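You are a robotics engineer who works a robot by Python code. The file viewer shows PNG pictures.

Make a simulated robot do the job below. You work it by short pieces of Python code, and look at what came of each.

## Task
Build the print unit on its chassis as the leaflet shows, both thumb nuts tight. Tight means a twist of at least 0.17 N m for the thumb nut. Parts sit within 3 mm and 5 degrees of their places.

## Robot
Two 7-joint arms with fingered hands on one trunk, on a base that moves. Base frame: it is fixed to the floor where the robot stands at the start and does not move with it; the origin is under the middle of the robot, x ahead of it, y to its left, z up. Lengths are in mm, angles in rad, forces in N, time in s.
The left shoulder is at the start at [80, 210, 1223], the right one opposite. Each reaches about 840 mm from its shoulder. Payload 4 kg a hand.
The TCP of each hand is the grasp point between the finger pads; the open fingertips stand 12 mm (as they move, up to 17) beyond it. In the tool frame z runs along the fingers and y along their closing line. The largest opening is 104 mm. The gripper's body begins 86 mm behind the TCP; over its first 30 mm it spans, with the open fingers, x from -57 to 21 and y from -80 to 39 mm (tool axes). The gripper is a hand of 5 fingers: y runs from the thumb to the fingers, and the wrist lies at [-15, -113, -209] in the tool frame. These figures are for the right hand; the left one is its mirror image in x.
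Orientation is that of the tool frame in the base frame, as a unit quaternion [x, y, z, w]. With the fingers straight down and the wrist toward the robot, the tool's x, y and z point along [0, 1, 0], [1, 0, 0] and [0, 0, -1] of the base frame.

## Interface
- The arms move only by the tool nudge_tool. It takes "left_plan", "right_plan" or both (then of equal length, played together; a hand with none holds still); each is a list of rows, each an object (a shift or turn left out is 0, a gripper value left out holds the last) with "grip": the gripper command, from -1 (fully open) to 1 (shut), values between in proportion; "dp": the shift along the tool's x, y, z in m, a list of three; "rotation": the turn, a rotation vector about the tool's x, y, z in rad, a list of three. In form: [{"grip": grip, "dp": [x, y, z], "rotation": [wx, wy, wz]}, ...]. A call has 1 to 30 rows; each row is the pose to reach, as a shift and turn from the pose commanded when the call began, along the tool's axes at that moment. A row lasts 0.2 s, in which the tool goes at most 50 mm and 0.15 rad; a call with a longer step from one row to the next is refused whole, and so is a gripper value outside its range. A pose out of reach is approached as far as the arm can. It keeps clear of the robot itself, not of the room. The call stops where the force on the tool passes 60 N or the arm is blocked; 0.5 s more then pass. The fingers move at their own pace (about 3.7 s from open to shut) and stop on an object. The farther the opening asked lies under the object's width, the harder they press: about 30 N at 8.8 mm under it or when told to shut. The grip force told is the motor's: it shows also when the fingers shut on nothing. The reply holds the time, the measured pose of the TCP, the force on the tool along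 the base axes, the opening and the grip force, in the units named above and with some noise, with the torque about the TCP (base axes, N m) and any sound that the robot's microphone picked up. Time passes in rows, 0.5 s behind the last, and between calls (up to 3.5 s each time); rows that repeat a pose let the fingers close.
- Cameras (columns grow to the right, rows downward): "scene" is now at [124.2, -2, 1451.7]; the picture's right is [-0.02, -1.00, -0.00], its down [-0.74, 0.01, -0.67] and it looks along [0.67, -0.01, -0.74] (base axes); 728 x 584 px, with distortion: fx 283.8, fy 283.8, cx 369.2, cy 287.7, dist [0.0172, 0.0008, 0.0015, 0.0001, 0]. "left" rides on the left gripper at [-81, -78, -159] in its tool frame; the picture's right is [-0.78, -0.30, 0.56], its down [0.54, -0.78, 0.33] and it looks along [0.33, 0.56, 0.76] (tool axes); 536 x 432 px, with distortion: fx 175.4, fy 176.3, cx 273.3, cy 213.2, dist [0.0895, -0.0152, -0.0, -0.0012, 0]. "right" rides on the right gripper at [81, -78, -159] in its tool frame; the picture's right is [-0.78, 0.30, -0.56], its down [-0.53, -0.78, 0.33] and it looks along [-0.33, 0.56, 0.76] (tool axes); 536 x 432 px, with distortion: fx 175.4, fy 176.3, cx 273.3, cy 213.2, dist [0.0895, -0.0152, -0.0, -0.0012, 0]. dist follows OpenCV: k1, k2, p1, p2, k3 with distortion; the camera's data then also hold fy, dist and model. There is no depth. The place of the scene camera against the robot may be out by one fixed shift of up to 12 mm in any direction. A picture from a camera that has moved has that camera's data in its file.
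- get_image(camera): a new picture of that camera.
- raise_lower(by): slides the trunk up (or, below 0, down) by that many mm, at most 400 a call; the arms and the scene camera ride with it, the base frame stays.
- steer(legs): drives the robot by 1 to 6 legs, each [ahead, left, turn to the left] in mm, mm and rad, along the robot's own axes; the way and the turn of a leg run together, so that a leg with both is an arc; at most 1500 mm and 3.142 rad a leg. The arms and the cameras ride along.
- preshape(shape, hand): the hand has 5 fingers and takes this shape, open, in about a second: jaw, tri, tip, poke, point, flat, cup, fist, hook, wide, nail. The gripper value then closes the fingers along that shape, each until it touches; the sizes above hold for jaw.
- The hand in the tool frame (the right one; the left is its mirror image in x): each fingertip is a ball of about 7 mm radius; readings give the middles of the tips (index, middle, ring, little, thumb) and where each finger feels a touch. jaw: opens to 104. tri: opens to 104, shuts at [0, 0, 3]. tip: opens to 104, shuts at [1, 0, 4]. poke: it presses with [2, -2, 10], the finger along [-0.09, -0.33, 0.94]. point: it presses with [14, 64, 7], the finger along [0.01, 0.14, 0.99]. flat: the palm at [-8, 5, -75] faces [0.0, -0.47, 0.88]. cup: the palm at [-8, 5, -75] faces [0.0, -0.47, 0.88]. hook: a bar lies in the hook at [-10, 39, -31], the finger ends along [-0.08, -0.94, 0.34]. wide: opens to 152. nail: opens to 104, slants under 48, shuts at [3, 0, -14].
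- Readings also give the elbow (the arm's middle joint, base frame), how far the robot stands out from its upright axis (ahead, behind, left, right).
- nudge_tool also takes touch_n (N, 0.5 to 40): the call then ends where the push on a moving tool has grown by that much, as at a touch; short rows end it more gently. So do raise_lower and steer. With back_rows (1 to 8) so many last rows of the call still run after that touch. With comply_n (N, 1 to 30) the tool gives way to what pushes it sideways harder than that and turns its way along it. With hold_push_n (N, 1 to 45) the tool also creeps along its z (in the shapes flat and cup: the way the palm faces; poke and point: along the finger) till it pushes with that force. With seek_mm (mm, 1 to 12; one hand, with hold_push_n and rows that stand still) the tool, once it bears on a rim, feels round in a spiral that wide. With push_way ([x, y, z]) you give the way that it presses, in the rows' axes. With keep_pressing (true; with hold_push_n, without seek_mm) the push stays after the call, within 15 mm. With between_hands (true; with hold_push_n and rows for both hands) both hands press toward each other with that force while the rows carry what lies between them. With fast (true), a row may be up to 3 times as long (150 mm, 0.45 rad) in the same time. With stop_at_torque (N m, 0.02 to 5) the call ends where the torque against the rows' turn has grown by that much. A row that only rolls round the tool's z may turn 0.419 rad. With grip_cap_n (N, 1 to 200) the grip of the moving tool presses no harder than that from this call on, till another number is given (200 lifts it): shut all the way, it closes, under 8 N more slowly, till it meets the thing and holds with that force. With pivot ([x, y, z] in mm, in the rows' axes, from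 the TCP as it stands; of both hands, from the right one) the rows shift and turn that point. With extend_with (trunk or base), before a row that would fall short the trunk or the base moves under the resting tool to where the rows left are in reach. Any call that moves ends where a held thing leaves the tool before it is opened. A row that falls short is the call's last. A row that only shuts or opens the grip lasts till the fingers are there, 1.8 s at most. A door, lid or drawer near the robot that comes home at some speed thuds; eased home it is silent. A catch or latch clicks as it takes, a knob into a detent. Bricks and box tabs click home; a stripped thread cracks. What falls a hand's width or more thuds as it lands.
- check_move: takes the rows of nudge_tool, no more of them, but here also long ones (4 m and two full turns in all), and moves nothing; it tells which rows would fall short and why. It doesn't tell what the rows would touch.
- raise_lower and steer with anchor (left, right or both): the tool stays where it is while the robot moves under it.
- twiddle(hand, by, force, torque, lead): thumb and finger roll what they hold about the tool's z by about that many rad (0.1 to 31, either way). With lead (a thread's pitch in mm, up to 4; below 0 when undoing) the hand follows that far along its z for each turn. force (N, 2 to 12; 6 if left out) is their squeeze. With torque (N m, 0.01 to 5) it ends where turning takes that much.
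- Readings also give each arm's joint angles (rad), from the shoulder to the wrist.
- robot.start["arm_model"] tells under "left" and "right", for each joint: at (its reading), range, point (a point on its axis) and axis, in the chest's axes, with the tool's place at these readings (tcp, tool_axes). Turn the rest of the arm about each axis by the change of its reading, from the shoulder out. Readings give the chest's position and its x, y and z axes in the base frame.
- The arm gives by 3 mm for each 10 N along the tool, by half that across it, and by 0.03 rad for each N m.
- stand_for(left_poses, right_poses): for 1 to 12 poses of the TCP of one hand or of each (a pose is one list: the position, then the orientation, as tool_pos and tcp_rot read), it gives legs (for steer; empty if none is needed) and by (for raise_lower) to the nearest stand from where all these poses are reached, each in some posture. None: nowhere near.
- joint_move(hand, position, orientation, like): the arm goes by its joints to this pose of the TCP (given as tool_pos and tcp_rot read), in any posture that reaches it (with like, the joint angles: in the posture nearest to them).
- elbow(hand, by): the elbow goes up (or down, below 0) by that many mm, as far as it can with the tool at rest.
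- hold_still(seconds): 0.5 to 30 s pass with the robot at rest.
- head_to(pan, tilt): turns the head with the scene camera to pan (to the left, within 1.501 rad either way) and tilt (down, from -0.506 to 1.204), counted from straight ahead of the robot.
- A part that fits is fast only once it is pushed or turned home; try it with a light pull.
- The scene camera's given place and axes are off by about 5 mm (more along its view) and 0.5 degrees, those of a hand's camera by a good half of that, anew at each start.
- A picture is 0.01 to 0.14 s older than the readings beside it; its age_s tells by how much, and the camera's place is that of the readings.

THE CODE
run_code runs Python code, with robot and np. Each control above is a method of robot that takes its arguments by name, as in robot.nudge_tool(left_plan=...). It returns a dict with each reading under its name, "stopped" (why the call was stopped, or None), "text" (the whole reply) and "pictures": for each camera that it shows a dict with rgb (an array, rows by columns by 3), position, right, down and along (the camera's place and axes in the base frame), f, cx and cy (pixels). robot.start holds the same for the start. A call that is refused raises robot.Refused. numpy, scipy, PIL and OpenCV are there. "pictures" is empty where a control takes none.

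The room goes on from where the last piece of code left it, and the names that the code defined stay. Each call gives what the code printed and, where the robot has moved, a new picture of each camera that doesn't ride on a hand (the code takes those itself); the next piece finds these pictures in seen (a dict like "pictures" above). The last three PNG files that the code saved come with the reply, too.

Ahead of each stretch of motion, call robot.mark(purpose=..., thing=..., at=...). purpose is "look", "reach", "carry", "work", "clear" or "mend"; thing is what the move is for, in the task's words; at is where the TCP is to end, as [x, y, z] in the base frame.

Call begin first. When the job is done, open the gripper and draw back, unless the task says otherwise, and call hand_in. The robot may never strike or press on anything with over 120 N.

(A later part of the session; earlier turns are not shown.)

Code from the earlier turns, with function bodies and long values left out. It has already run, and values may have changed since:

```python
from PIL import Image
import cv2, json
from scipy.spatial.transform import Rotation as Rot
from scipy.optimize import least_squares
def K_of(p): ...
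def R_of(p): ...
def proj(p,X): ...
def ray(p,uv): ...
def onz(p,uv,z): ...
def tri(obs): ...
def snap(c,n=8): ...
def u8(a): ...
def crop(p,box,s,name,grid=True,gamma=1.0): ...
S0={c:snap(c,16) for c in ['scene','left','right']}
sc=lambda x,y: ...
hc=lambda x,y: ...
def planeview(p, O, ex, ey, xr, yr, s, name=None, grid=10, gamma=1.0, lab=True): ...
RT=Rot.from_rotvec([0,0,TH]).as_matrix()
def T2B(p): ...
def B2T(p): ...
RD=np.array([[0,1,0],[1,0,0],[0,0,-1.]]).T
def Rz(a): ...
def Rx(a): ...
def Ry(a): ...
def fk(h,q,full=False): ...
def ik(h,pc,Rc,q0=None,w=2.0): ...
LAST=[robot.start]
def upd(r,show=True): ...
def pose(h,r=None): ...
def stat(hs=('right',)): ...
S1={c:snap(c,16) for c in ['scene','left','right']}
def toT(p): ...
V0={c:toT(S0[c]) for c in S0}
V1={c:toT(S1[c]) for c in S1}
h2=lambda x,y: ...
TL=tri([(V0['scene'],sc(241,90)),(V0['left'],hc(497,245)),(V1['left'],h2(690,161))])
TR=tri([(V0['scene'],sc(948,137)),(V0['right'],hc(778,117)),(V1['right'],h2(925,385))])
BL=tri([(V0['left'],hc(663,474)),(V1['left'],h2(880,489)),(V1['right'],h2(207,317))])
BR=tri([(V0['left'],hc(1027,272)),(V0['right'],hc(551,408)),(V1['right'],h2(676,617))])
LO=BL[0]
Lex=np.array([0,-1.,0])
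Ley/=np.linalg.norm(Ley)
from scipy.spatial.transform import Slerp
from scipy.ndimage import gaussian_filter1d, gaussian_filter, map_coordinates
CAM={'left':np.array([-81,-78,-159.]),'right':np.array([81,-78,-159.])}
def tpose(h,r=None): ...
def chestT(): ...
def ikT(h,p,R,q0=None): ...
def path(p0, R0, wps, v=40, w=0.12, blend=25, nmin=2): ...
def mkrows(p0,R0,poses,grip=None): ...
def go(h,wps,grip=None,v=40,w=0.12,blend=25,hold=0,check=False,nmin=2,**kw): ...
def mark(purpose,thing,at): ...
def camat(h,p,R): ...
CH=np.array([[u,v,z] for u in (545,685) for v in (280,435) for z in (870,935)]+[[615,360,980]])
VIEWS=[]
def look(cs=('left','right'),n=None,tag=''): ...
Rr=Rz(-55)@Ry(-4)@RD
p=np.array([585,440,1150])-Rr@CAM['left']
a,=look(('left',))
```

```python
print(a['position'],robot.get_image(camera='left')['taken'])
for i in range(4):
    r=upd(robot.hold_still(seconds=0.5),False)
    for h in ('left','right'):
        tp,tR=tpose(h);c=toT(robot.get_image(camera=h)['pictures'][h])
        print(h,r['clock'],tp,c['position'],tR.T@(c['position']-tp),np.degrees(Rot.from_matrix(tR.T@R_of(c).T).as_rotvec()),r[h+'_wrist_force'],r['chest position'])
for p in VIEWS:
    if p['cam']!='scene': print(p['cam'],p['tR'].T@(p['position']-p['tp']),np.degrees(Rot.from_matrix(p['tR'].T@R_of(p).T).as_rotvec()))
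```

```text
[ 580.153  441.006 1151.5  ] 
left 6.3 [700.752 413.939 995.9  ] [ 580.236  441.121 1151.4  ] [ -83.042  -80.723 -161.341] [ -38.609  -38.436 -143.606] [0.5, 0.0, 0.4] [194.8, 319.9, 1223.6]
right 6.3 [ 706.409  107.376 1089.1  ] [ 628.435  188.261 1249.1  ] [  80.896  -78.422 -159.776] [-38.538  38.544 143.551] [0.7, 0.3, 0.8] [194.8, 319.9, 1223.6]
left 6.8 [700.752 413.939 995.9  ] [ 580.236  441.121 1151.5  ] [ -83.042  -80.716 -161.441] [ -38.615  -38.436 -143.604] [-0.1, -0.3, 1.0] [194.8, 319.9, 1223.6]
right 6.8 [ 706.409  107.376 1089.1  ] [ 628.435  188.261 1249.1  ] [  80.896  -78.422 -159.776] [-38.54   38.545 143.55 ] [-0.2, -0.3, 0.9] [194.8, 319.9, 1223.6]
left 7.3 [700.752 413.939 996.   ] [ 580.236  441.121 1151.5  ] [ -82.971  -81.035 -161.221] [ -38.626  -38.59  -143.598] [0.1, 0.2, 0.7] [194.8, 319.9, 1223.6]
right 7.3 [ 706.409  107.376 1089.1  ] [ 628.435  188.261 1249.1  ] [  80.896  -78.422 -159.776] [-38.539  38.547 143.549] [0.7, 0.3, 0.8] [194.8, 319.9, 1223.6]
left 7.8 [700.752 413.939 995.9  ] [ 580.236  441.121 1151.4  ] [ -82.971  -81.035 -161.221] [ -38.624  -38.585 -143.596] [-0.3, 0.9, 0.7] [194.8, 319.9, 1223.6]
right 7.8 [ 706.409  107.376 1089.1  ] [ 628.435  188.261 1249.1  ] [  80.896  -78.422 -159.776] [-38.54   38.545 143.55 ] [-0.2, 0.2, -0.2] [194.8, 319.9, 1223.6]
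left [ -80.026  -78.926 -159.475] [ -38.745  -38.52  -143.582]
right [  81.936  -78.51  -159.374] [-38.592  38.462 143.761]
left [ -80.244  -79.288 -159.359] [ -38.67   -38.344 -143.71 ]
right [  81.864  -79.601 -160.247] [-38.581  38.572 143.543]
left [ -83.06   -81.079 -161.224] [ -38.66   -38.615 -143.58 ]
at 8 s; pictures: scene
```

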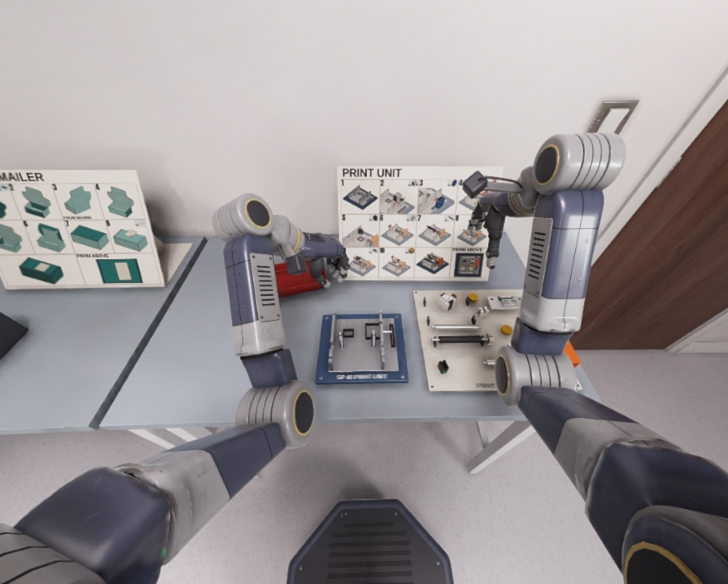

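```python
from scipy.optimize import minimize
c0=toT(robot.get_image(camera='left')['pictures']['left']);tp0,tR0=tpose('left')
def camat2(c0,tp0,tR0,p,R):
    q=dict(c0);D=R@tR0.T;q['position']=D@(q['position']-tp0)+p
    for k in ['right','down','along']: q[k]=D@q[k]
    return q
CH=np.array([[u,v,z] for u in (535,675) for v in (280,430) for z in (875,945)])
HP=np.array([[x,y,z] for x in (-20,58) for y,z in ((-20,10),(25,10),(50,-40),(45,-90),(-70,-90),(-80,-130))])
def cost(x):
    R=Rot.from_rotvec(x[3:]/100).as_matrix()@Rz(-75)@Ry(-15)@RD;p=x[:3]-R@CAM['left']
    c=camat2(c0,tp0,tR0,p,R);uv=proj(c,CH)
    pen=np.sum(np.maximum(0,uv[:,0]-530)**2+np.maximum(0,5-uv[:,1])**2+np.maximum(0,uv[:,1]-425)**2+np.maximum(0,295-uv[:,0])**2)
    H=HP@R.T+p
    pen+=np.sum(np.maximum(0,485-H[:,1])**2+np.maximum(0,920-H[:,2])**2)+max(0,580-x[1])**2+max(0,x[2]-1085)**2+max(0,620-x[0])**2
    m=np.array([610,350,905.]);J=(proj(c,m+np.eye(3))-proj(c,m));sv=np.linalg.svd(J)[1]
    return pen*0.01-100*np.sqrt(sv[0]*sv[1])
o=minimize(cost,[640,590,1075,0,0,0],method='Nelder-Mead',options=dict(maxfev=4000,initial_simplex=np.array([640,590,1075,0,0,0])+np.r_[np.zeros((1,6)),15*np.eye(6)]))
x=o.x;Rr=Rot.from_rotvec(x[3:]/100).as_matrix()@Rz(-75)@Ry(-15)@RD;p=x[:3]-Rr@CAM['left']
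print(o.fun,x,p,Rr);print(ikT('left',p,Rr));print(proj(camat('left',p,Rr),CH).round().T)
```

```text
-93.80427517359938 [ 613.285  576.268 1090.965   11.789   17.098   29.289] [716.241 533.457 931.298] [[ 0.839  0.542 -0.046]
 [ 0.533 -0.836 -0.13 ]
 [-0.109  0.085 -0.99 ]]
(array([-0.044,  0.843,  0.505,  1.155,  0.374, -1.816, -1.177]), np.float64(0.014661807125334388), array([[ 218.115,  557.052, 1293.77 ],
       [ 218.09 ,  557.083, 1223.769],
       [ 285.303,  554.034, 1163.85 ],
       [ 429.767,  537.92 , 1010.991],
       [ 502.896,  581.049, 1060.129],
       [ 676.923,  663.584, 1127.305],
       [ 697.189,  621.092, 1075.499]]))
[[470. 494. 494. 539. 345. 337. 335. 321.]
 [ 76.  -1. 177. 111. 117.  73. 191. 157.]]
at 8 s; pictures: none, as the robot has not moved
```

```python
print([onz(V1['left'],h2(*a),890) for a in [(782,463),(857,530),(722,655),(668,580)]])
print(tri([(V1['left'],h2(722,655)),(VIEWS[6],h2(620,1080))]),tri([(V1['left'],h2(668,580)),(VIEWS[6],h2(490,1020))]))
print('motor top',tri([(V1['right'],h2(517,626)),(V0['left'],hc(892,407)),(V0['right'],hc(329,297)),(VIEWS[6],(300+148/6,90+175/6))]))
def go2(lw,rw,lg=None,rg=None,v=40,w=.12,**kw):
    pl,Rl=tpose('left');pr,Rr_=tpose('right')
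    n=max(len(path(pl,Rl,lw,v,w)),len(path(pr,Rr_,rw,v,w)))
    r=upd(robot.nudge_tool(left_plan=mkrows(pl,Rl,path(pl,Rl,lw,v,w,nmin=n),lg),right_plan=mkrows(pr,Rr_,path(pr,Rr_,rw,v,w,nmin=n),rg),**kw),False);stat(('left','right'));return r
OBS=(p+[0,0,3],Rr)
pr=np.array([715,140,1010.]);Rm=Rz(10)@RD
go('left',[OBS],check=True);go('right',[(pr,Rm)],check=True)
mark('reach','motor',pr)
go2([([708,500,985],Rr),OBS],[(pr,Rm)],v=30)
a,b=look()
crop(a,(280,0,536,220),5.5,'a.png');crop(b,(0,0,400,432),3,'b.png')
```

```text
[array([904.07 , 480.215, 890.   ]), array([794.448, 455.184, 890.   ]), array([753.374, 625.154, 890.   ]), array([860.005, 656.287, 890.   ])]
(array([750.123, 621.571, 898.654]), [array([-0.1,  0.2]), array([-0. , -0.6])]) (array([859.138, 656.506, 890.839]), [array([-0.1,  0.2]), array([ 0.1, -0.8])])
motor top (array([721.874, 138.893, 905.754]), [array([-0.1, -0.1]), array([ 1.6, -0.5]), array([-0.7, -1.7]), array([0.2, 0.9])])
5 every row is in reach
left fingertips at the last pose, as now bent (base frame): [[792.0, 397.0, 934.0], [808.0, 404.0, 932.0], [823.0, 410.0, 934.0], [839.0, 415.0, 945.0], [786.0, 427.0, 932.0]]
4 every row is in reach
right fingertips at the last pose, as now bent (base frame): [[785.0, 33.0, 1007.0], [786.0, 16.0, 1006.0], [787.0, -1.0, 1010.0], [785.0, -16.0, 1029.0], [668.0, 25.0, 1008.0]]
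left T [716.9 533.1 936.2] rot [ -8.1  -1.4 -57.4] F [-0.6  0.3 -0.5] M [0.02 0.01 0.  ] w 16.0 g 0.0 stop None t 10.3
right T [ 713.4  140.3 1010.7] rot [-0.   0.3  9.9] F [0.1 0.6 0.6] M [-0.01  0.02 -0.02] w 103.8 g 0.0 stop None t 10.3
    {"left joints allow a turn about the tool's z of": [1.222, -3.316], "right joints allow a turn about the tool's z of": [2.443, -2.094]}
views [(7, 'left'), (8, 'right')]
at 10 s; pictures: scene, a.png, b.png
```

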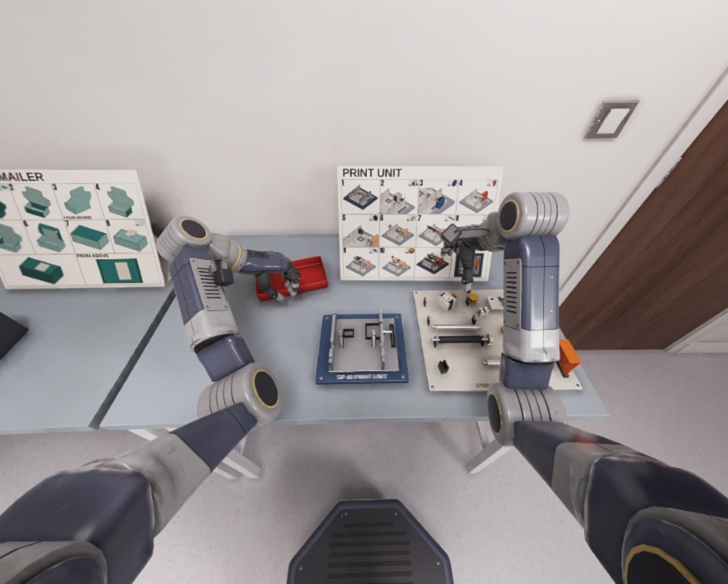

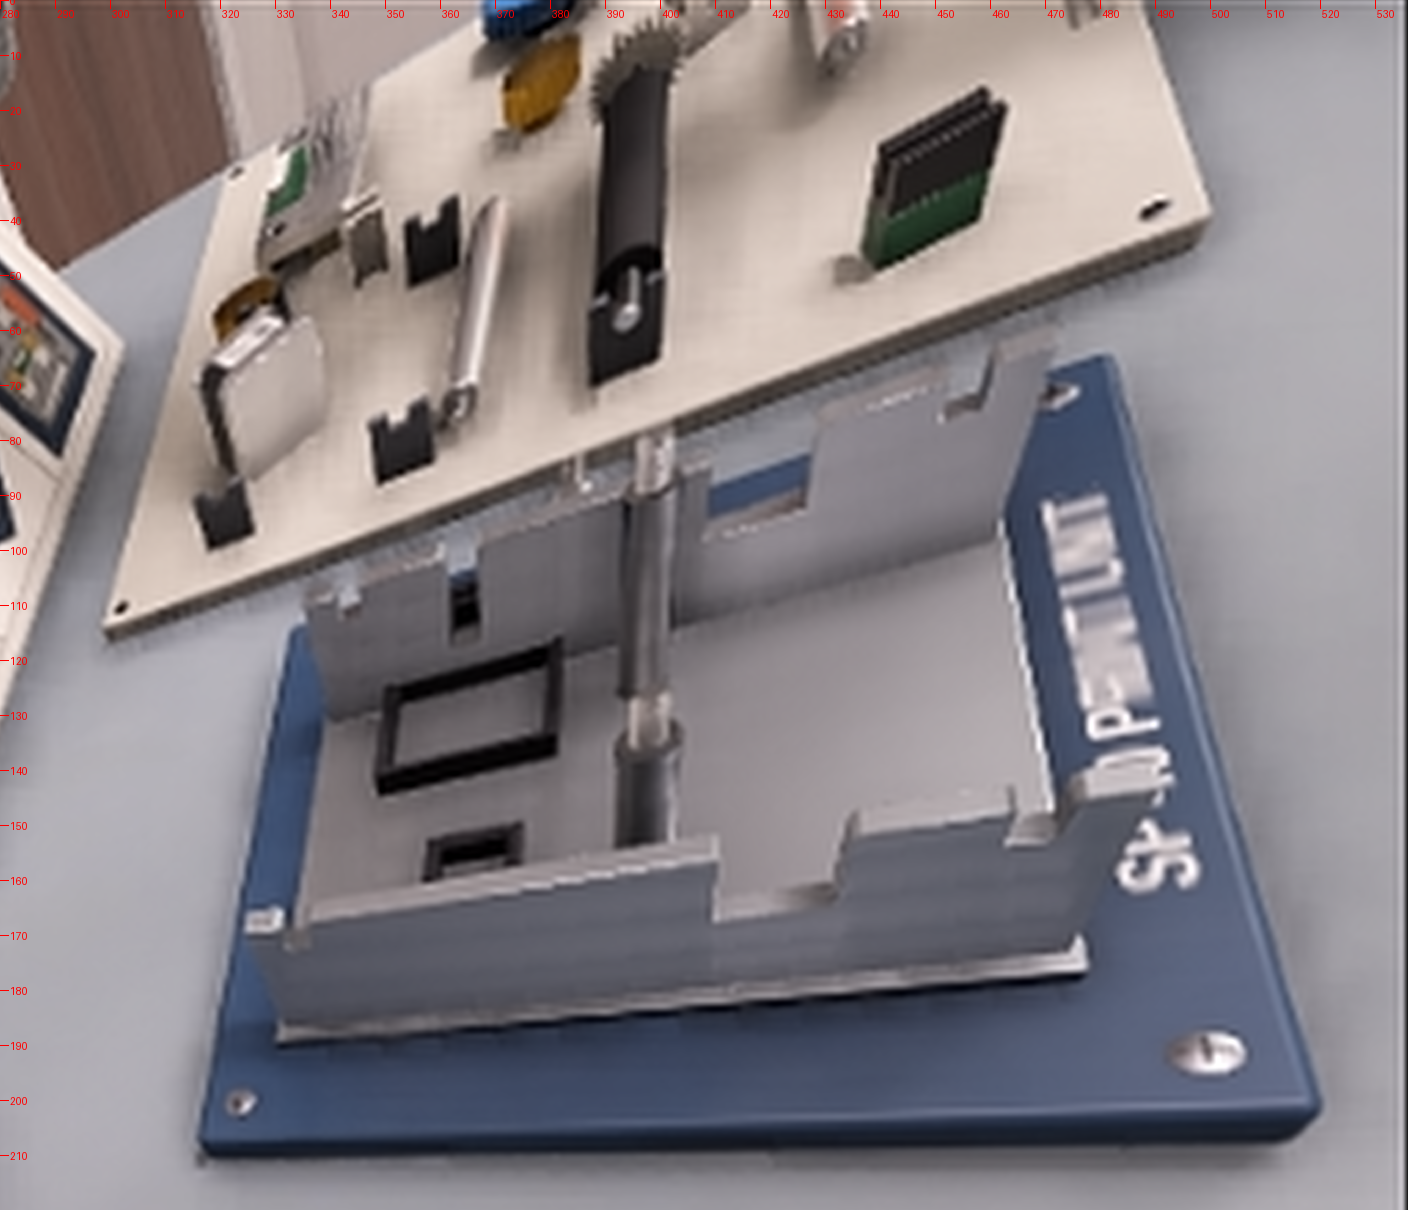

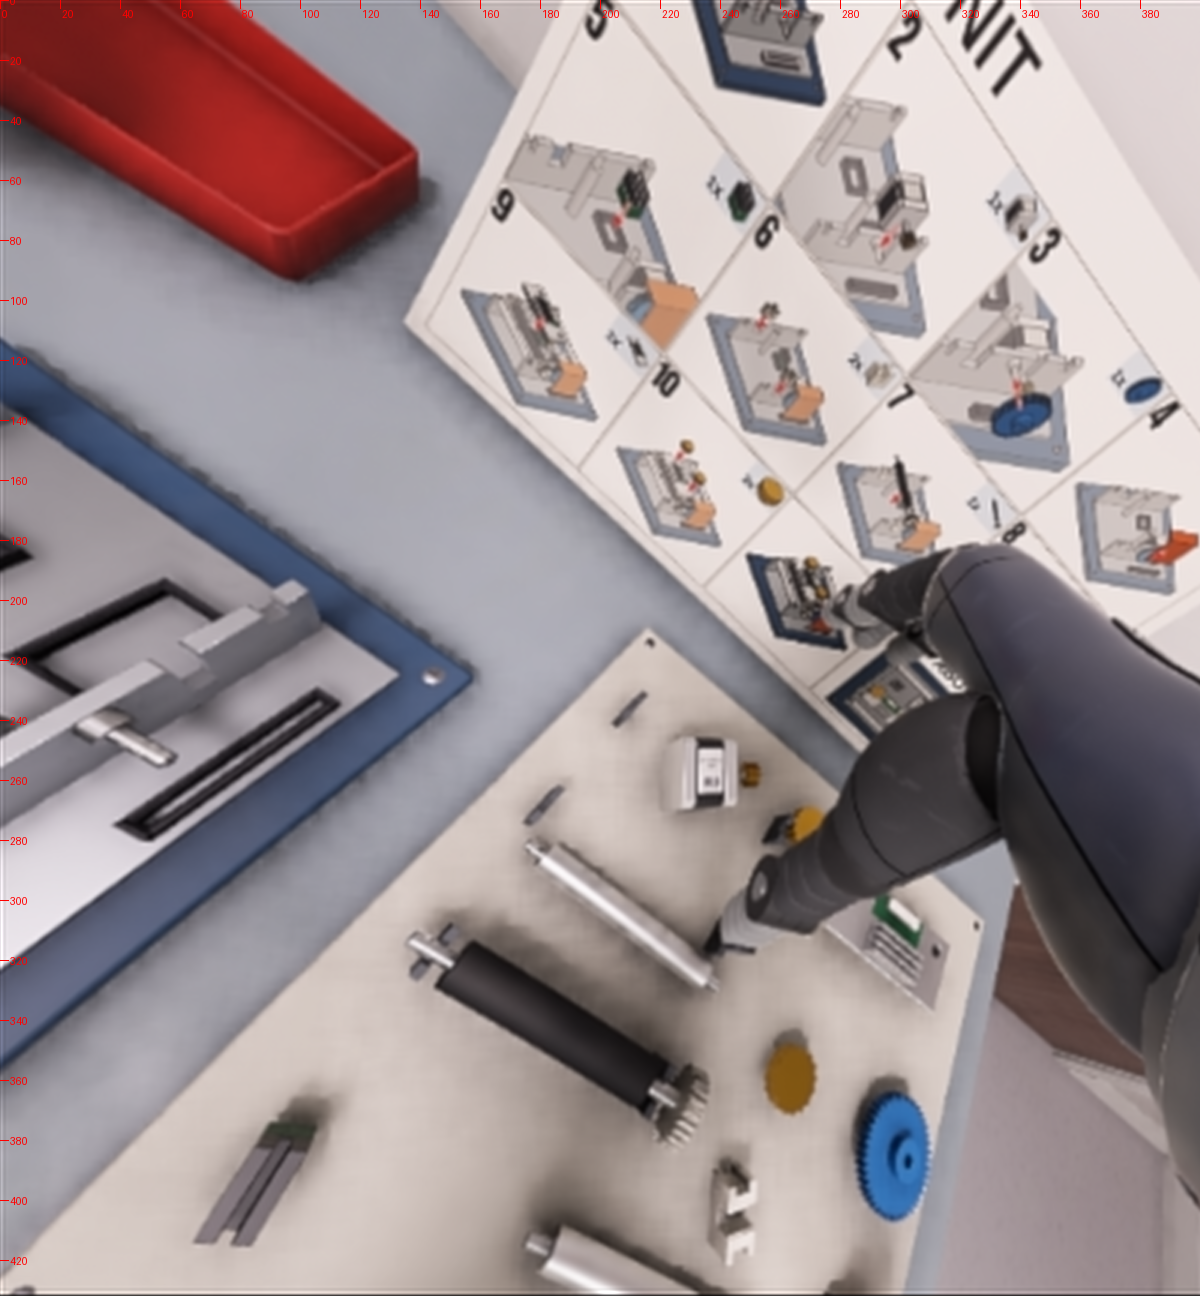

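```python
CAL={c:np.zeros(6) for c in ('scene','left','right')}
def cal(p,C=None):
    c=(C or CAL)[p['cam']];q=dict(p);R=R_of(p)
    q['position']=p['position']+R.T@c[:3]
    R2=Rot.from_rotvec(c[3:]/1000).as_matrix()@R
    q['right'],q['down'],q['along']=R2
    return q
def V(i): return cal(VIEWS[i])
HANDPOLY=np.array([(0,255),(85,252),(190,178),(225,176),(270,195),(288,230),(290,270),(305,300),(300,322),(262,318),(205,285),(160,340),(150,431),(0,431)],np.float32)
def visible(p,X,m=4):
    uv=proj(p,X).reshape(-1,2);H,W=p['rgb'].shape[:2]
    if (uv<m).any() or (uv[:,0]>W-1-m).any() or (uv[:,1]>H-1-m).any(): return False
    if p['cam']!='scene':
        poly=HANDPOLY if p['cam']=='left' else HANDPOLY*[-1,1]+[546,0]
        for a in uv:
            if cv2.pointPolygonTest(poly.astype(np.float32),(float(a[0]),float(a[1])),False)>=0: return False
    return True
def patch(p,X,ex,ey,hw,hh,s):
    xs=np.arange(-hw,hw+1e-6,1/s);ys=np.arange(-hh,hh+1e-6,1/s)
    G=X+xs[None,:,None]*ex+ys[:,None,None]*ey
    uv=proj(p,G).astype(np.float32)
    return cv2.remap(np.asarray(p['rgb'],np.float32),uv[...,0],uv[...,1],cv2.INTER_CUBIC),G
Lex=(BR[0]+TR[0]-BL[0]-TL[0]);Lex[2]=0;Lex/=np.linalg.norm(Lex)
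Ley=((BL[0]+BR[0])-(TL[0]+TR[0]));Ley-=Lex*(Ley@Lex);Ley/=np.linalg.norm(Ley)
FE=[]
for i in range(4):
    for j in range(3): FE.append(dict(X=LO+Lex*(61+101*i)+Ley*(-222+89*j+5),ex=Lex,ey=Ley,hw=42,hh=34,s=1,kind='tex'))
FE.append(dict(X=LO+Lex*90+Ley*-283,ex=Lex,ey=Ley,hw=50,hh=14,s=1,kind='tex'))
EX=np.array([0,-1.,0]);EY=np.array([-1.,0,0])
for vi,uv in [(6,(336.3,182.5)),(6,(476.5,167.3)),(6,(320.8,285.2)),(6,(496,337.5))]:
    FE.append(dict(X=onz(V(vi),uv,868),ex=EX,ey=EY,hw=8,hh=8,s=4,kind='blue'))
for vi,uv in [(6,(302.8,163.6)),(6,(502.8,122.2)),(2,hc(600,497)),(2,hc(372,757))]:
    FE.append(dict(X=onz(V(vi),uv,866),ex=EX,ey=EY,hw=8,hh=8,s=4,kind='tray'))
def sheet(fes,name,sz=100,views=None):
    views=views or range(len(VIEWS))
    im=Image.new('RGB',(sz*len(fes),sz*len(views)))
    for k,f in enumerate(fes):
        for n,i in enumerate(views):
            a,G=patch(V(i),f['X'],f['ex'],f['ey'],f['hw'],f['hh'],f['s'])
            im.paste(Image.fromarray(u8(a)).resize((sz-2,sz-2),Image.BICUBIC),(k*sz,n*sz))
    im.save(name)
sheet(FE[:13],'a.png');sheet(FE[13:],'b.png')
print([f['X'] for f in FE[13:]])
import shutil,os;print(os.cpu_count())
```

```text
[array([693.751, 260.558, 868.   ]), array([530.87 , 263.256, 868.   ]), array([694.653, 441.735, 868.   ]), array([532.254, 442.856, 868.   ]), array([777.706, 199.349, 866.   ]), array([508.094, 203.519, 866.   ]), array([ 770.524, -100.089,  866.   ]), array([505.689, -97.471, 866.   ])]
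2
at 10 s; pictures: a.png, b.png
```

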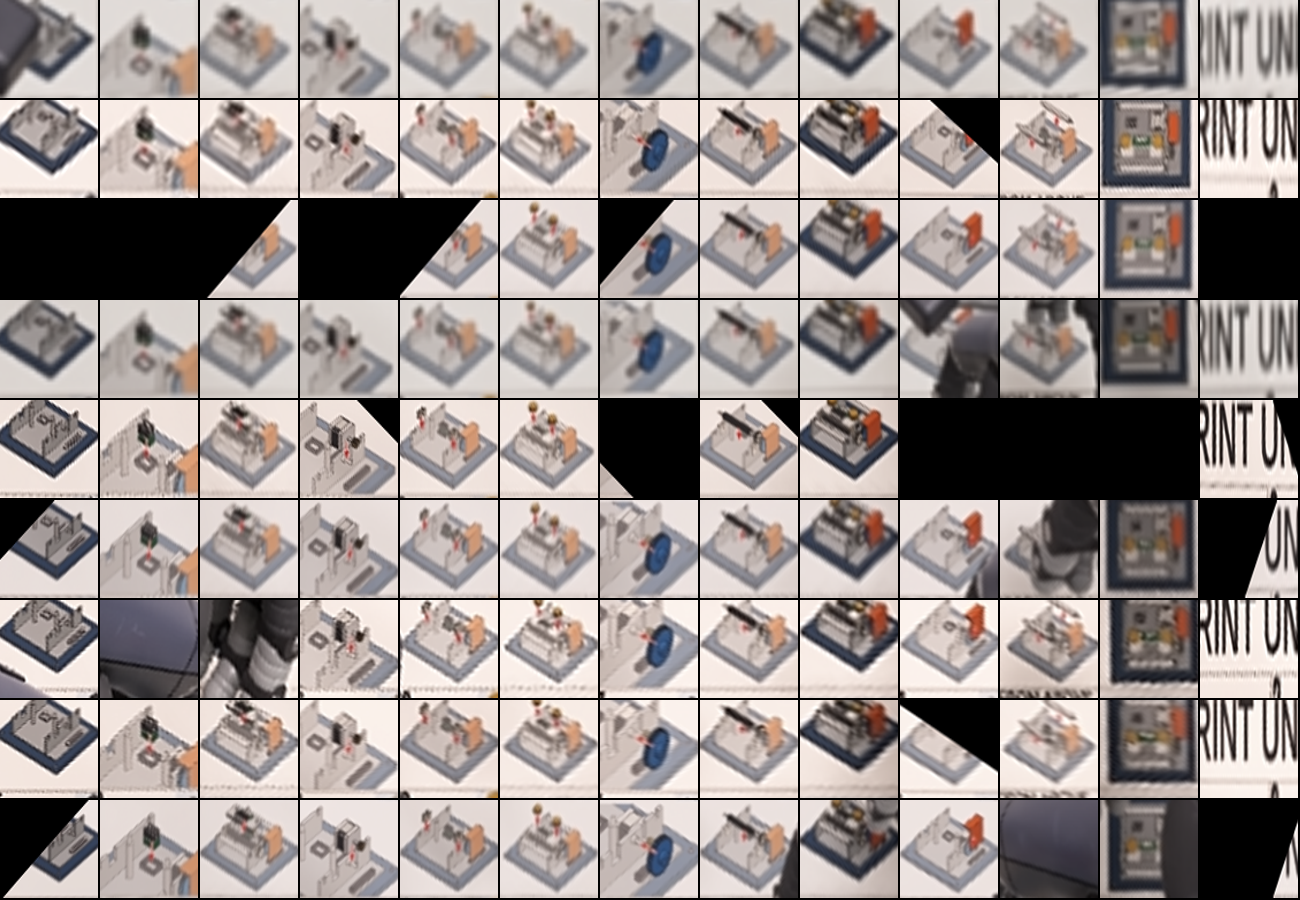

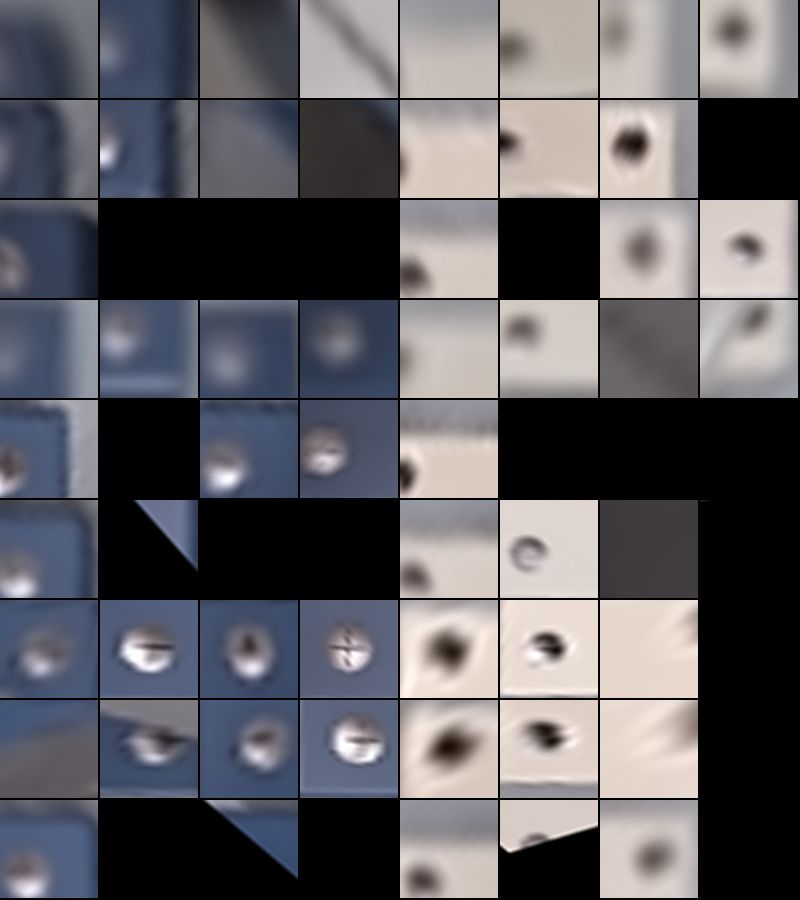

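```python
def gray(a): return (np.clip(a,0,255).astype(np.float32)).mean(-1)
def meas_feat(f,i,big=False):
    p=V(i)
    if f['kind']=='tex':
        a,G=patch(p,f['X'],f['ex'],f['ey'],f['hw']+12,f['hh']+12,f['s'])
        k=int(12*f['s'])
        if not visible(p,G[k:-k:8,k:-k:8],1): return None
        g=gaussian_filter(gray(a),2*f['s']);T_=f['ref']
        res=cv2.matchTemplate(g,T_,cv2.TM_CCOEFF_NORMED);_,mx,_,loc=cv2.minMaxLoc(res)
        if mx<0.9: return None
        Wm=np.array([[1,0,loc[0]],[0,1,loc[1]]],np.float32)
        try: cc,Wm=cv2.findTransformECC(T_,g,Wm,cv2.MOTION_TRANSLATION,(3,60,1e-6),None,1)
        except Exception: return None
        if cc<0.95: return None
        d=(Wm[:,2]-k)/f['s']
        return proj(p,f['X']+d[0]*f['ex']+d[1]*f['ey'])
    else:
        hw=14 if big else 8
        a,G=patch(p,f['X'],f['ex'],f['ey'],hw,hw,4)
        if (i,f['n']) in BAD or not visible(p,f['X'],6): return None
        if f['kind']=='blue': g=np.minimum(a[...,0]/(a[...,2]+1),0.95)
        else: g=np.abs(a[...,2]/(a[...,0]+1)-np.median(a[...,2]/(a[...,0]+1)))*0+np.abs(gray(a)-np.median(gray(a)))/255
        dog=gaussian_filter(g,4*1.8)-gaussian_filter(g,4*2.6)
        m=12 if big else 18
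        sub=dog[m:-m,m:-m];y,x=np.unravel_index(sub.argmax(),sub.shape)
        if sub.max()<0.015 or min(y,x)==0 or max(y,x)==sub.shape[0]-1: return None
        return proj(p,G[y+m,x+m])
for n,f in enumerate(FE):
    f['n']=n
    if f['kind']=='tex':
        ri={9:2,12:1}.get(n,1)
        a,G=patch(V(ri),f['X'],f['ex'],f['ey'],f['hw']+12,f['hh']+12,1);f['ref']=gaussian_filter(gray(a),2)[12:-12,12:-12].copy()
BAD={(0,15),(0,16),(1,15),(1,16),(7,13),(7,14),(3,19),(3,20),(5,19)}
for n in (13,14,15,16,17,18): FE[n]['X']=FE[n]['X']+[0,4,2]
def collect(big=False,views=None):
    global OB
    OB=[(i,n,uv) for n,f in enumerate(FE) for i in (views or range(len(VIEWS))) for uv in [meas_feat(f,i,big)] if uv is not None]
SIG={'tex':0.12,'blue':0.25,'tray':0.6}
def BA():
    cs=['scene','left','right'];byv={}
    for i,n,uv in OB: byv.setdefault(i,[]).append((n,uv))
    byv={i:(np.array([a[0] for a in l]),np.array([a[1] for a in l]),np.array([SIG[FE[a[0]]['kind']] for a in l])) for i,l in byv.items()}
    def f(x,raw=False):
        C={c:x[6*k:6*k+6] for k,c in enumerate(cs)};X=x[18:].reshape(-1,3);out=[]
        for i,(ns,uv,sg) in byv.items():
            e=proj(cal(VIEWS[i],C),X[ns])-uv
            if raw: print(i,VIEWS[i]['cam'],len(ns),'mean',e.mean(0),'rms',np.sqrt((e**2).mean()).round(2),'tex',np.sqrt((e[sg<.2]**2).mean()).round(2))
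            out.append((e/sg[:,None]).ravel())
        return np.concatenate(out+[x[:18]/np.array([8,8,8,9,9,9]+[3,3,3,5,5,5]*2)])
    x0=np.r_[np.concatenate([CAL[c] for c in cs]),np.concatenate([f_['X'] for f_ in FE])]
    o=least_squares(f,x0,loss='soft_l1');x=o.x
    for k,c in enumerate(cs): CAL[c]=x[6*k:6*k+6]
    for n,f_ in enumerate(FE): f_['X']=x[18+3*n:21+3*n]
    f(x,True);print(CAL);print('sd',np.sqrt(np.diag(np.linalg.pinv(o.jac.T@o.jac)))[:18])
collect(True);BA();collect();BA()
for f in FE: print(f['X'])
sheet(FE[13:],'b.png')
```

```text
1 left 17 mean [0.181 0.034] rms 0.2 tex 0.17
3 scene 17 mean [ 0.024 -0.036] rms 0.25 tex 0.07
4 left 10 mean [-0.051 -0.099] rms 0.18 tex 0.12
7 left 17 mean [ 0.022 -0.029] rms 0.23 tex 0.14
0 scene 18 mean [-0.148 -0.017] rms 0.38 tex 0.08
5 right 11 mean [0.28  0.627] rms 0.79 tex 0.36
8 right 9 mean [-0.209 -0.067] rms 0.74 tex 0.38
6 left 13 mean [-0.143  0.138] rms 0.27 tex 0.15
2 right 10 mean [-0.083 -0.027] rms 0.36 tex 0.13
{'scene': array([ -4.096,  15.706,   8.987,  -4.472, -12.197,  -3.968]), 'left': array([ 10.159,   8.157,  11.948,  -4.336, -10.543,   8.024]), 'right': array([-10.987,   5.626,   7.57 ,   0.91 , -12.708,   4.458])}
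sd [1.379 2.252 1.68  1.84  1.684 0.824 1.304 0.896 1.409 1.095 1.017 0.743 1.378 0.979 1.45  1.464 1.556 0.774]
1 left 17 mean [0.203 0.04 ] rms 0.2 tex 0.18
3 scene 17 mean [ 0.037 -0.031] rms 0.22 tex 0.07
4 left 10 mean [-0.034 -0.111] rms 0.17 tex 0.12
7 left 17 mean [ 0.011 -0.041] rms 0.2 tex 0.15
0 scene 17 mean [ 0.036 -0.046] rms 0.15 tex 0.08
5 right 11 mean [0.201 0.437] rms 0.5 tex 0.36
8 right 9 mean [-0.27  -0.347] rms 0.37 tex 0.36
6 left 14 mean [-0.107  0.131] rms 0.26 tex 0.16
2 right 10 mean [-0.092 -0.036] rms 0.28 tex 0.12
{'scene': array([ -3.889,  15.692,   9.143,  -4.528, -11.853,  -3.8  ]), 'left': array([ 10.151,   8.178,  11.966,  -4.395, -10.456,   8.087]), 'right': array([-11.153,   5.4  ,   7.629,   1.14 , -12.929,   4.411])}
sd [1.363 2.232 1.655 1.834 1.668 0.819 1.296 0.893 1.397 1.105 1.    0.737 1.367 0.971 1.437 1.432 1.546 0.764]
[ 933.068  349.149 1032.041]
[887.851 349.23  955.827]
[843.687 349.254 879.356]
[ 929.399  248.635 1033.708]
[884.306 248.854 957.204]
[840.407 248.793 880.28 ]
[ 926.016  147.38  1035.191]
[880.839 148.398 958.376]
[836.374 148.853 882.253]
[ 921.776   49.803 1039.079]
[877.298  47.86  959.881]
[833.06   48.656 883.732]
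[ 965.569  320.346 1089.939]
[687.237 263.757 854.666]
[528.011 265.407 855.366]
[688.197 440.396 854.544]
[530.376 442.312 857.355]
[770.919 202.667 852.611]
[506.212 204.689 853.758]
[ 767.347 -101.095  856.107]
[ 505.092 -105.433  752.057]
at 10 s; pictures: b.png
```

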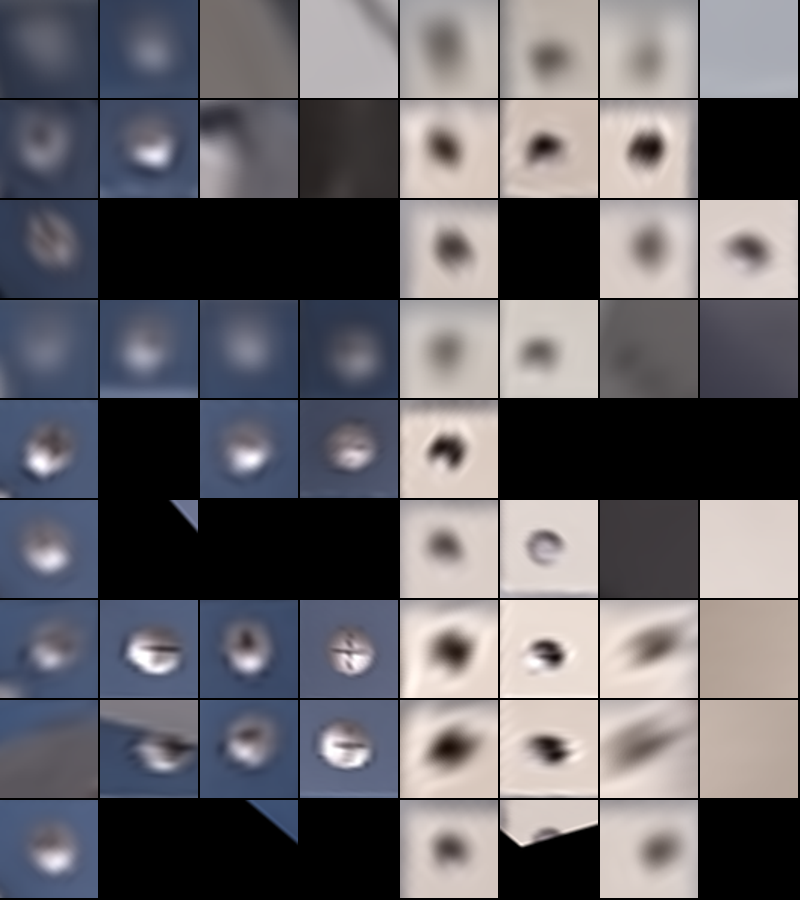

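```python
for p in VIEWS:
    if p['cam']!='scene': print(p['id'],p['cam'],p['tR'].T@(p['position']-p['tp']),np.degrees(Rot.from_matrix(p['tR'].T@R_of(p).T).as_rotvec()), 'base diff',p['position']-p['tp']-p['tR']@CAM[p['cam']])
    else: print(p['id'],p['position'])
print(LAST[0]['left_fingertips'])
OB=[o for o in OB if o[1]!=20]
def BA2(sv=(1,1),sm=(2,4),sc_=0.5,sf=1e-4):
    cs=['scene','left','right'];byv={};nv=len(VIEWS)
    for i,n,uv in OB: byv.setdefault(i,[]).append((n,uv))
    byv={i:(np.array([a[0] for a in l]),np.array([a[1] for a in l]),np.array([SIG[FE[a[0]]['kind']] for a in l])) for i,l in byv.items()}
    def f(x,raw=False):
        D=x[18:18+6*nv].reshape(-1,6);I=x[18+6*nv:27+6*nv].reshape(3,3);X=x[27+6*nv:].reshape(-1,3);out=[]
        for i,(ns,uv,sg) in byv.items():
            k=cs.index(VIEWS[i]['cam']);q=cal(VIEWS[i],{cs[k]:x[6*k:6*k+6]+np.r_[0,0,0,D[i,3:]]});q['position']=q['position']+D[i,:3]
            q['cx']+=I[k,0];q['cy']+=I[k,1];q['f']*=1+I[k,2]/1000;q['fy']*=1+I[k,2]/1000
            e=proj(q,X[ns])-uv
            if raw: print(i,VIEWS[i]['cam'],len(ns),'rms',np.sqrt((e**2).mean()).round(2),'tex',np.sqrt((e[sg<.2]**2).mean()).round(2),D[i])
            out.append((e/sg[:,None]).ravel())
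        if raw: print(x[:18].reshape(3,6),I,X[13:20])
        return np.concatenate(out+[x[:18]/np.array([8,8,8,9,9,9]+([sm[0]]*3+[sm[1]]*3)*2),(D/np.repeat(sv,3)).ravel(),(I/[sc_,sc_,sf*1000]).ravel(),(X[14:17,2]-X[13,2])/.3,(X[18:20,2]-X[17,2])/1])
    x0=np.r_[np.zeros(27+6*nv),np.concatenate([f_['X'] for f_ in FE[:20]])]
    o=least_squares(f,x0,loss='soft_l1',max_nfev=25);print('cost',o.cost);f(o.x,True)
BA2((1.5,.01));BA2((.01,.01),sc_=3,sf=.02)
```

```text
0 [ 122.953   17.668 1451.7  ]
1 left [ -80.026  -78.926 -159.475] [ -38.745  -38.52  -143.582] base diff [-1.068  0.816  0.475]
2 right [  81.936  -78.51  -159.374] [-38.592  38.462 143.761] base diff [-0.652  0.843  0.376]
3 [ 263.959  344.989 1451.6  ]
4 left [ -80.244  -79.288 -159.359] [ -38.67   -38.344 -143.71 ] base diff [-1.285  0.76   0.362]
5 right [  81.864  -79.601 -160.247] [-38.581  38.572 143.543] base diff [-1.595  0.865  1.254]
6 left [ -83.06   -81.079 -161.224] [ -38.66   -38.615 -143.58 ] base diff [-3.539  1.445  2.014]
7 left [ -80.367  -80.394 -159.581] [ -38.632  -38.539 -143.586] base diff [-0.731  2.418  0.302]
8 right [  80.507  -78.167 -158.457] [-38.571  38.653 143.541] base diff [-0.083 -0.515 -0.542]
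[[-5.7, 14.4, 4.0], [11.3, 15.3, 4.0], [27.2, 15.6, 0.5], [43.2, 18.0, -11.8], [0.4, -14.5, 3.1]]
cost 46.0118200169929
1 left 17 rms 0.1 tex 0.03 [ 0.266 -1.098 -1.479 -0.     0.    -0.   ]
3 scene 17 rms 0.06 tex 0.03 [-0.11   0.32  -1.247 -0.     0.    -0.   ]
4 left 10 rms 0.17 tex 0.06 [ 0.568  0.277 -0.208  0.     0.     0.   ]
7 left 17 rms 0.14 tex 0.06 [-0.72   1.213 -1.899 -0.     0.    -0.   ]
0 scene 17 rms 0.06 tex 0.03 [-0.884 -1.643 -0.947  0.    -0.     0.   ]
5 right 11 rms 0.08 tex 0.04 [ 0.544 -0.3   -2.619  0.    -0.     0.   ]
8 right 9 rms 0.12 tex 0.06 [-0.165  1.777 -1.395 -0.     0.    -0.   ]
6 left 14 rms 0.12 tex 0.09 [ 0.063  0.22  -3.118  0.    -0.    -0.   ]
2 right 9 rms 0.1 tex 0.03 [-1.385 -2.243 -1.144  0.    -0.     0.   ]
[[ 2.367  5.943  2.009  3.352 -0.999 -7.292]
 [ 8.189  4.158  7.002  1.635 -5.853  3.577]
 [-4.518  4.597  5.558  2.3    0.916  1.831]] [[-0.508 -0.451 -0.003]
 [-0.142 -0.318 -0.002]
 [-0.184  0.303  0.003]] [[ 686.759  264.98   857.455]
 [ 527.902  266.261  857.277]
 [ 688.001  441.852  857.379]
 [ 529.171  442.922  858.078]
 [ 770.899  203.743  854.266]
 [ 505.611  205.406  854.397]
 [ 768.759 -102.738  853.897]]
cost 152.65886506458435
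1 left 17 rms 0.18 tex 0.07 [-0.  0.  0.  0.  0. -0.]
3 scene 17 rms 0.15 tex 0.09 [-0.001  0.001 -0.001  0.001  0.001  0.   ]
4 left 10 rms 0.26 tex 0.09 [ 0.    -0.001  0.002 -0.001 -0.     0.001]
7 left 17 rms 0.3 tex 0.09 [-0.001  0.     0.001 -0.001  0.    -0.   ]
0 scene 17 rms 0.12 tex 0.06 [ 0.001 -0.001  0.001 -0.001 -0.001 -0.   ]
5 right 11 rms 0.59 tex 0.43 [-0.001 -0.005 -0.002  0.002 -0.001  0.   ]
8 right 9 rms 0.52 tex 0.44 [-0.001  0.005  0.    -0.001  0.001  0.   ]
6 left 14 rms 0.35 tex 0.24 [ 0.002  0.001 -0.003  0.001 -0.    -0.   ]
2 right 9 rms 0.22 tex 0.09 [ 0.001  0.     0.001 -0.    -0.    -0.   ]
[[-1.741  5.449  3.093  0.914 -0.004 -6.323]
 [ 9.13   4.972  9.091 -2.709 -8.376  5.26 ]
 [-7.01   1.282  6.717  2.875 -3.848  4.01 ]] [[-2.761 -1.929  2.264]
 [-0.645 -0.82   1.904]
 [-0.061 -1.935  3.454]] [[ 686.691  263.856  857.559]
 [ 527.363  265.231  857.686]
 [ 687.482  440.237  857.461]
 [ 529.421  441.848  857.812]
 [ 770.102  202.527  854.554]
 [ 505.56   204.492  855.329]
 [ 766.855 -102.024  855.47 ]]
at 10 s; pictures: none, as the robot has not moved
```

```python
CS=['scene','left','right']
CAL={c:np.zeros(8) for c in CS}
def cal(p,c=None,d=None):
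    c=CAL[p['cam']] if c is None else c;d=p.get('d',np.zeros(6)) if d is None else d
    q=dict(p);R=p.get('R0')
    if R is None: R=p['R0']=R_of(p)
    q['position']=p['position']+R.T@c[:3]+d[:3]
    R2=Rot.from_rotvec(c[3:6]/1000).as_matrix()@R@Rot.from_rotvec(d[3:]/1000).as_matrix().T
    q['right'],q['down'],q['along']=R2;q['cx']=p['cx']+c[6];q['cy']=p['cy']+c[7]
    return q
def gn(f,x0,it=8,eps=1e-3,nrob=None,k=2.0):
    x=np.array(x0,float)
    for _ in range(it):
        r=f(x);J=np.array([(f(x+eps*e)-r)/eps for e in np.eye(len(x))]).T
        w=np.ones(len(r));n=len(r) if nrob is None else nrob
        if _>0: w[:n]=1/np.sqrt(1+(r[:n]/k)**2)
        dx=np.linalg.lstsq(J*w[:,None],-r*w,rcond=None)[0];x+=dx
        if np.abs(dx).max()<5e-3: break
    Jw=J*w[:,None]
    return x,np.sqrt(np.diag(np.linalg.pinv(Jw.T@Jw))),f(x)
SIG={'tex':0.06,'blue':0.2,'tray':0.4}
def BA(sv=(1,1),it=5):
    byv={};nv=len(VIEWS)
    for i,n,uv in OB: byv.setdefault(i,[]).append((n,uv))
    byv={i:(np.array([a[0] for a in l]),np.array([a[1] for a in l]),np.array([SIG[FE[a[0]]['kind']] for a in l])) for i,l in sorted(byv.items())}
    X0=np.array([f_['X'] for f_ in FE])
    def f(x,raw=False):
        C=x[:24].reshape(3,8);D=x[24:24+6*nv].reshape(-1,6);X=x[24+6*nv:].reshape(-1,3);out=[]
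        for i,(ns,uv,sg) in byv.items():
            e=proj(cal(VIEWS[i],C[CS.index(VIEWS[i]['cam'])],D[i]),X[ns])-uv
            if raw: print(i,VIEWS[i]['cam'],len(ns),'rms',np.sqrt((e**2).mean()).round(2),'tex',np.sqrt((e[sg<.1]**2).mean()).round(2),D[i].round(1))
            out.append((e/sg[:,None]).ravel())
        return np.concatenate(out+[x[:24]/np.array([8,8,8,9,9,9,.4,.4]+[2,2,2,4,4,4,.4,.4]*2),(D/np.repeat(sv,3)).ravel(),(X[14:17,2]-X[13,2])/.2,(X[18:21,2]-X[17,2])/.5,(X-X0).ravel()/300])
    x0=np.r_[np.concatenate([CAL[c] for c in CS]),np.concatenate([p.get('d',np.zeros(6)) for p in VIEWS]),X0.ravel()]
    x,sd,r=gn(f,x0,it,nrob=2*len(OB));print('chi2',r@r,len(r)-len(x)-X0.size);f(x,True)
    for k,c in enumerate(CS): CAL[c]=x[8*k:8*k+8];print(c,CAL[c].round(1),sd[8*k:8*k+8].round(1))
    for i,p in enumerate(VIEWS): p['d']=x[24+6*i:30+6*i]
    for n,f_ in enumerate(FE): f_['X']=x[24+6*nv+3*n:27+6*nv+3*n]
FE[20]['X']=np.array([504,-99,866.])
BA((1,.01));collect();BA((1,.01));BA((1,1))
for f in FE[13:]: print(f['X'])
```

```text
chi2 159.02280709213434 185
0 scene 17 rms 0.09 tex 0.02 [-0.5  0.2  0.2 -0.   0.   0. ]
1 left 17 rms 0.09 tex 0.02 [ 0.4  0.3 -0.3  0.   0.  -0. ]
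2 right 9 rms 0.12 tex 0.03 [-0.8 -0.3  0.1 -0.  -0.   0. ]
3 scene 17 rms 0.07 tex 0.02 [ 0.4 -0.3 -0.2  0.  -0.  -0. ]
4 left 10 rms 0.18 tex 0.03 [ 0.2 -0.8  0.7 -0.  -0.   0. ]
5 right 11 rms 0.1 tex 0.04 [ 0.3 -0.8 -0.9 -0.   0.  -0. ]
6 left 14 rms 0.13 tex 0.09 [ 0.7  0.7 -1.2  0.   0.   0. ]
7 left 17 rms 0.17 tex 0.05 [-0.8 -0.1  0.5 -0.  -0.  -0. ]
8 right 9 rms 0.09 tex 0.05 [ 0.1  1.1  1.   0.  -0.  -0. ]
scene [ 0.7 -0.3 -1.6  2.  -4.1 -9.9 -0.  -0.1] [1.7 2.  1.8 1.8 1.8 1.4 0.3 0.3]
left [ 1.9 -0.8  0.7  0.3 -6.3  0.8 -0.1 -0.4] [1.2 1.1 1.2 1.3 1.  1.5 0.1 0.1]
right [-0.3  0.  -1.6  2.5  0.6 -0.9 -0.1  0.2] [1.2 1.2 1.3 1.5 1.3 1.4 0.2 0.2]
chi2 172.78685679802325 189
0 scene 18 rms 0.09 tex 0.02 [-0.4  0.2  0.1 -0.   0.   0. ]
1 left 17 rms 0.1 tex 0.02 [ 0.4  0.3 -0.3  0.   0.  -0. ]
2 right 10 rms 0.14 tex 0.03 [-0.8 -0.3  0.2 -0.  -0.   0. ]
3 scene 17 rms 0.07 tex 0.02 [ 0.4 -0.3 -0.1  0.  -0.  -0. ]
4 left 10 rms 0.18 tex 0.04 [ 0.1 -0.8  0.7 -0.   0.   0. ]
5 right 11 rms 0.11 tex 0.04 [ 0.3 -0.7 -0.9 -0.   0.  -0. ]
6 left 14 rms 0.12 tex 0.1 [ 0.7  0.7 -1.1  0.  -0.   0. ]
7 left 17 rms 0.19 tex 0.05 [-0.8 -0.1  0.5 -0.  -0.  -0. ]
8 right 9 rms 0.09 tex 0.05 [ 0.   1.1  1.   0.  -0.  -0. ]
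scene [ 0.7  0.  -1.5  1.6 -4.  -9.7 -0.1 -0.1] [1.7 2.  1.8 1.8 1.8 1.4 0.3 0.3]
left [ 1.9 -0.9  0.7  0.2 -6.5  0.9 -0.1 -0.5] [1.2 1.1 1.2 1.3 1.  1.5 0.1 0.1]
right [-0.3  0.2 -1.7  2.5  0.8 -0.7 -0.2  0.2] [1.2 1.2 1.3 1.5 1.3 1.4 0.2 0.2]
chi2 110.5768781164082 189
0 scene 18 rms 0.08 tex 0.02 [-0.2  0.   0.2  0.   0.   0.2]
1 left 17 rms 0.09 tex 0.02 [ 0.6  0.3 -0.2 -0.3  0.3 -0. ]
2 right 10 rms 0.12 tex 0.03 [-0.6 -0.3  0.2 -0.3 -0.2  0.3]
3 scene 17 rms 0.07 tex 0.02 [ 0.2 -0.1 -0.2  0.  -0.  -0.3]
4 left 10 rms 0.16 tex 0.04 [-0.1 -0.7  0.5 -0.7 -0.1  0.3]
5 right 11 rms 0.09 tex 0.03 [ 0.4 -0.5 -0.8 -0.3  0.8 -0.6]
6 left 14 rms 0.1 tex 0.03 [ 0.8  0.2 -0.6  1.5  0.2  0.2]
7 left 17 rms 0.13 tex 0.04 [-1.   0.1  0.  -1.2 -0.8 -0.3]
8 right 9 rms 0.07 tex 0.05 [-0.2  0.8  0.9  0.7 -0.3  0.3]
scene [ 0.9 -0.3 -1.2  1.6 -3.8 -8.7 -0.1 -0.1] [1.7 2.  1.9 2.1 2.  1.7 0.3 0.3]
left [ 2.  -0.9  0.8  0.5 -6.3  1.6 -0.1 -0.5] [1.2 1.1 1.2 1.5 1.2 1.6 0.1 0.2]
right [-0.1 -0.1 -1.5  1.8  0.7  0.3 -0.1  0.2] [1.2 1.2 1.3 1.7 1.6 1.7 0.2 0.2]
[687.391 265.589 871.658]
[529.695 267.166 871.531]
[688.938 441.015 871.614]
[531.233 442.534 871.824]
[770.662 204.752 868.546]
[507.635 206.848 868.473]
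[767.835 -99.042 868.477]
[504.328 -97.386 868.535]
at 10 s; pictures: none, as the robot has not moved
```

```python
Q=Rz(0.53)
TH=np.radians(-9.63);RT=Rot.from_rotvec([0,0,TH]).as_matrix()
for p in VIEWS:
    for k in ['position','right','down','along','tp']:
        if k in p: p[k]=Q@p[k]
    if 'tR' in p: p['tR']=Q@p['tR']
    p.pop('R0',None);p['d']=np.r_[Q@p['d'][:3],Q@p['d'][3:]]
for f in FE:
    f['X']=Q@f['X']
    if f['kind']=='tex': f['ex']=Q@f['ex'];f['ey']=Q@f['ey']
for f in FE[13:]: print(f['X'])
def top(i,z,ur,vr,s,name=None,grid=10,gamma=1.0):
    return planeview(V(i) if isinstance(i,(int,np.integer)) else i,[0,0,z],[0,-1,0],[-1,0,0],(-vr[1],-vr[0]),(-ur[1],-ur[0]),s,name,grid,gamma)
def side(i,v,ur,zr,s,name=None,grid=10,gamma=1.0):
    return planeview(V(i),[0,v,0],[1,0,0],[0,0,-1],ur,(-zr[1],-zr[0]),s,name,grid,gamma)
def front(i,u,vr,zr,s,name=None,grid=10,gamma=1.0):
    return planeview(V(i),[u,0,0],[0,-1,0],[0,0,-1],(-vr[1],-vr[0]),(-zr[1],-zr[0]),s,name,grid,gamma)
def tile(ims,name,cols=None):
    cols=cols or len(ims);w=max(i.size[0] for i in ims)+4;h=max(i.size[1] for i in ims)+4
    im=Image.new('RGB',(w*cols,h*int(np.ceil(len(ims)/cols))))
    for k,i in enumerate(ims): im.paste(i,(k%cols*w,k//cols*h))
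    im.save(name)
c6=lambda x,y:(V(6),np.array([300+x/6,90+y/6]));c7=lambda x,y:(V(7),np.array([280+x/5.5,y/5.5]));c8=lambda x,y:(V(8),np.array([x/3,y/3]));c4=lambda x,y:(V(4),h2(x,y));c5=lambda x,y:(V(5),h2(x,y))
print('plate FL',tri([c6(1042,1330),c7(1087,970),c4(1152,862)]))
print('plate BR',tri([c6(243,571),c8(399,675),c5(260,597),c4(1232,528)]))
print('Lwall front top outer',tri([c6(1081,1291),c4(1175,874)]))
print('Rwall back top inner',tri([c6(184,623),c7(304,603),c8(293,580),c5(163,546)]))
print('motor sock',tri([c6(270,798),c7(373,777),c8(165,578),c5(67,557),c4(1121,605)]))
tile([top(i,874,(530,690),(275,440),4.5) for i in (4,6,7,8)],'a.png',2)
```

```text
[684.905 271.936 871.658]
[527.201 272.054 871.531]
[684.829 447.369 871.614]
[527.117 447.429 871.824]
[768.735 211.872 868.546]
[505.7   211.534 868.473]
[768.718 -91.935 868.477]
[505.208 -92.717 868.535]
plate FL (array([538.358, 429.642, 872.592]), [array([-0.2, -1.1]), array([-0.3,  0. ]), array([-0.7,  0.4])])
plate BR (array([676.421, 280.245, 875.479]), [array([0. , 0.3]), array([-0.6, -0. ]), array([0.2, 0.1]), array([ 0.3, -0.5])])
Lwall front top outer (array([538.068, 425.26 , 901.404]), [array([ 0.3, -0.5]), array([-0.5, -0.1])])
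Rwall back top inner (array([675.178, 317.022, 915.522]), [array([-0.5, -0.1]), array([0. , 0.2]), array([0.2, 0.3]), array([-0.7,  0.3])])
motor sock (array([658.837, 351.378, 882.249]), [array([-0.2,  0.1]), array([0.5, 0.2]), array([0.5, 0.2]), array([-1.2, -0.1]), array([ 0.1, -0.7])])
at 10 s; pictures: a.png
```

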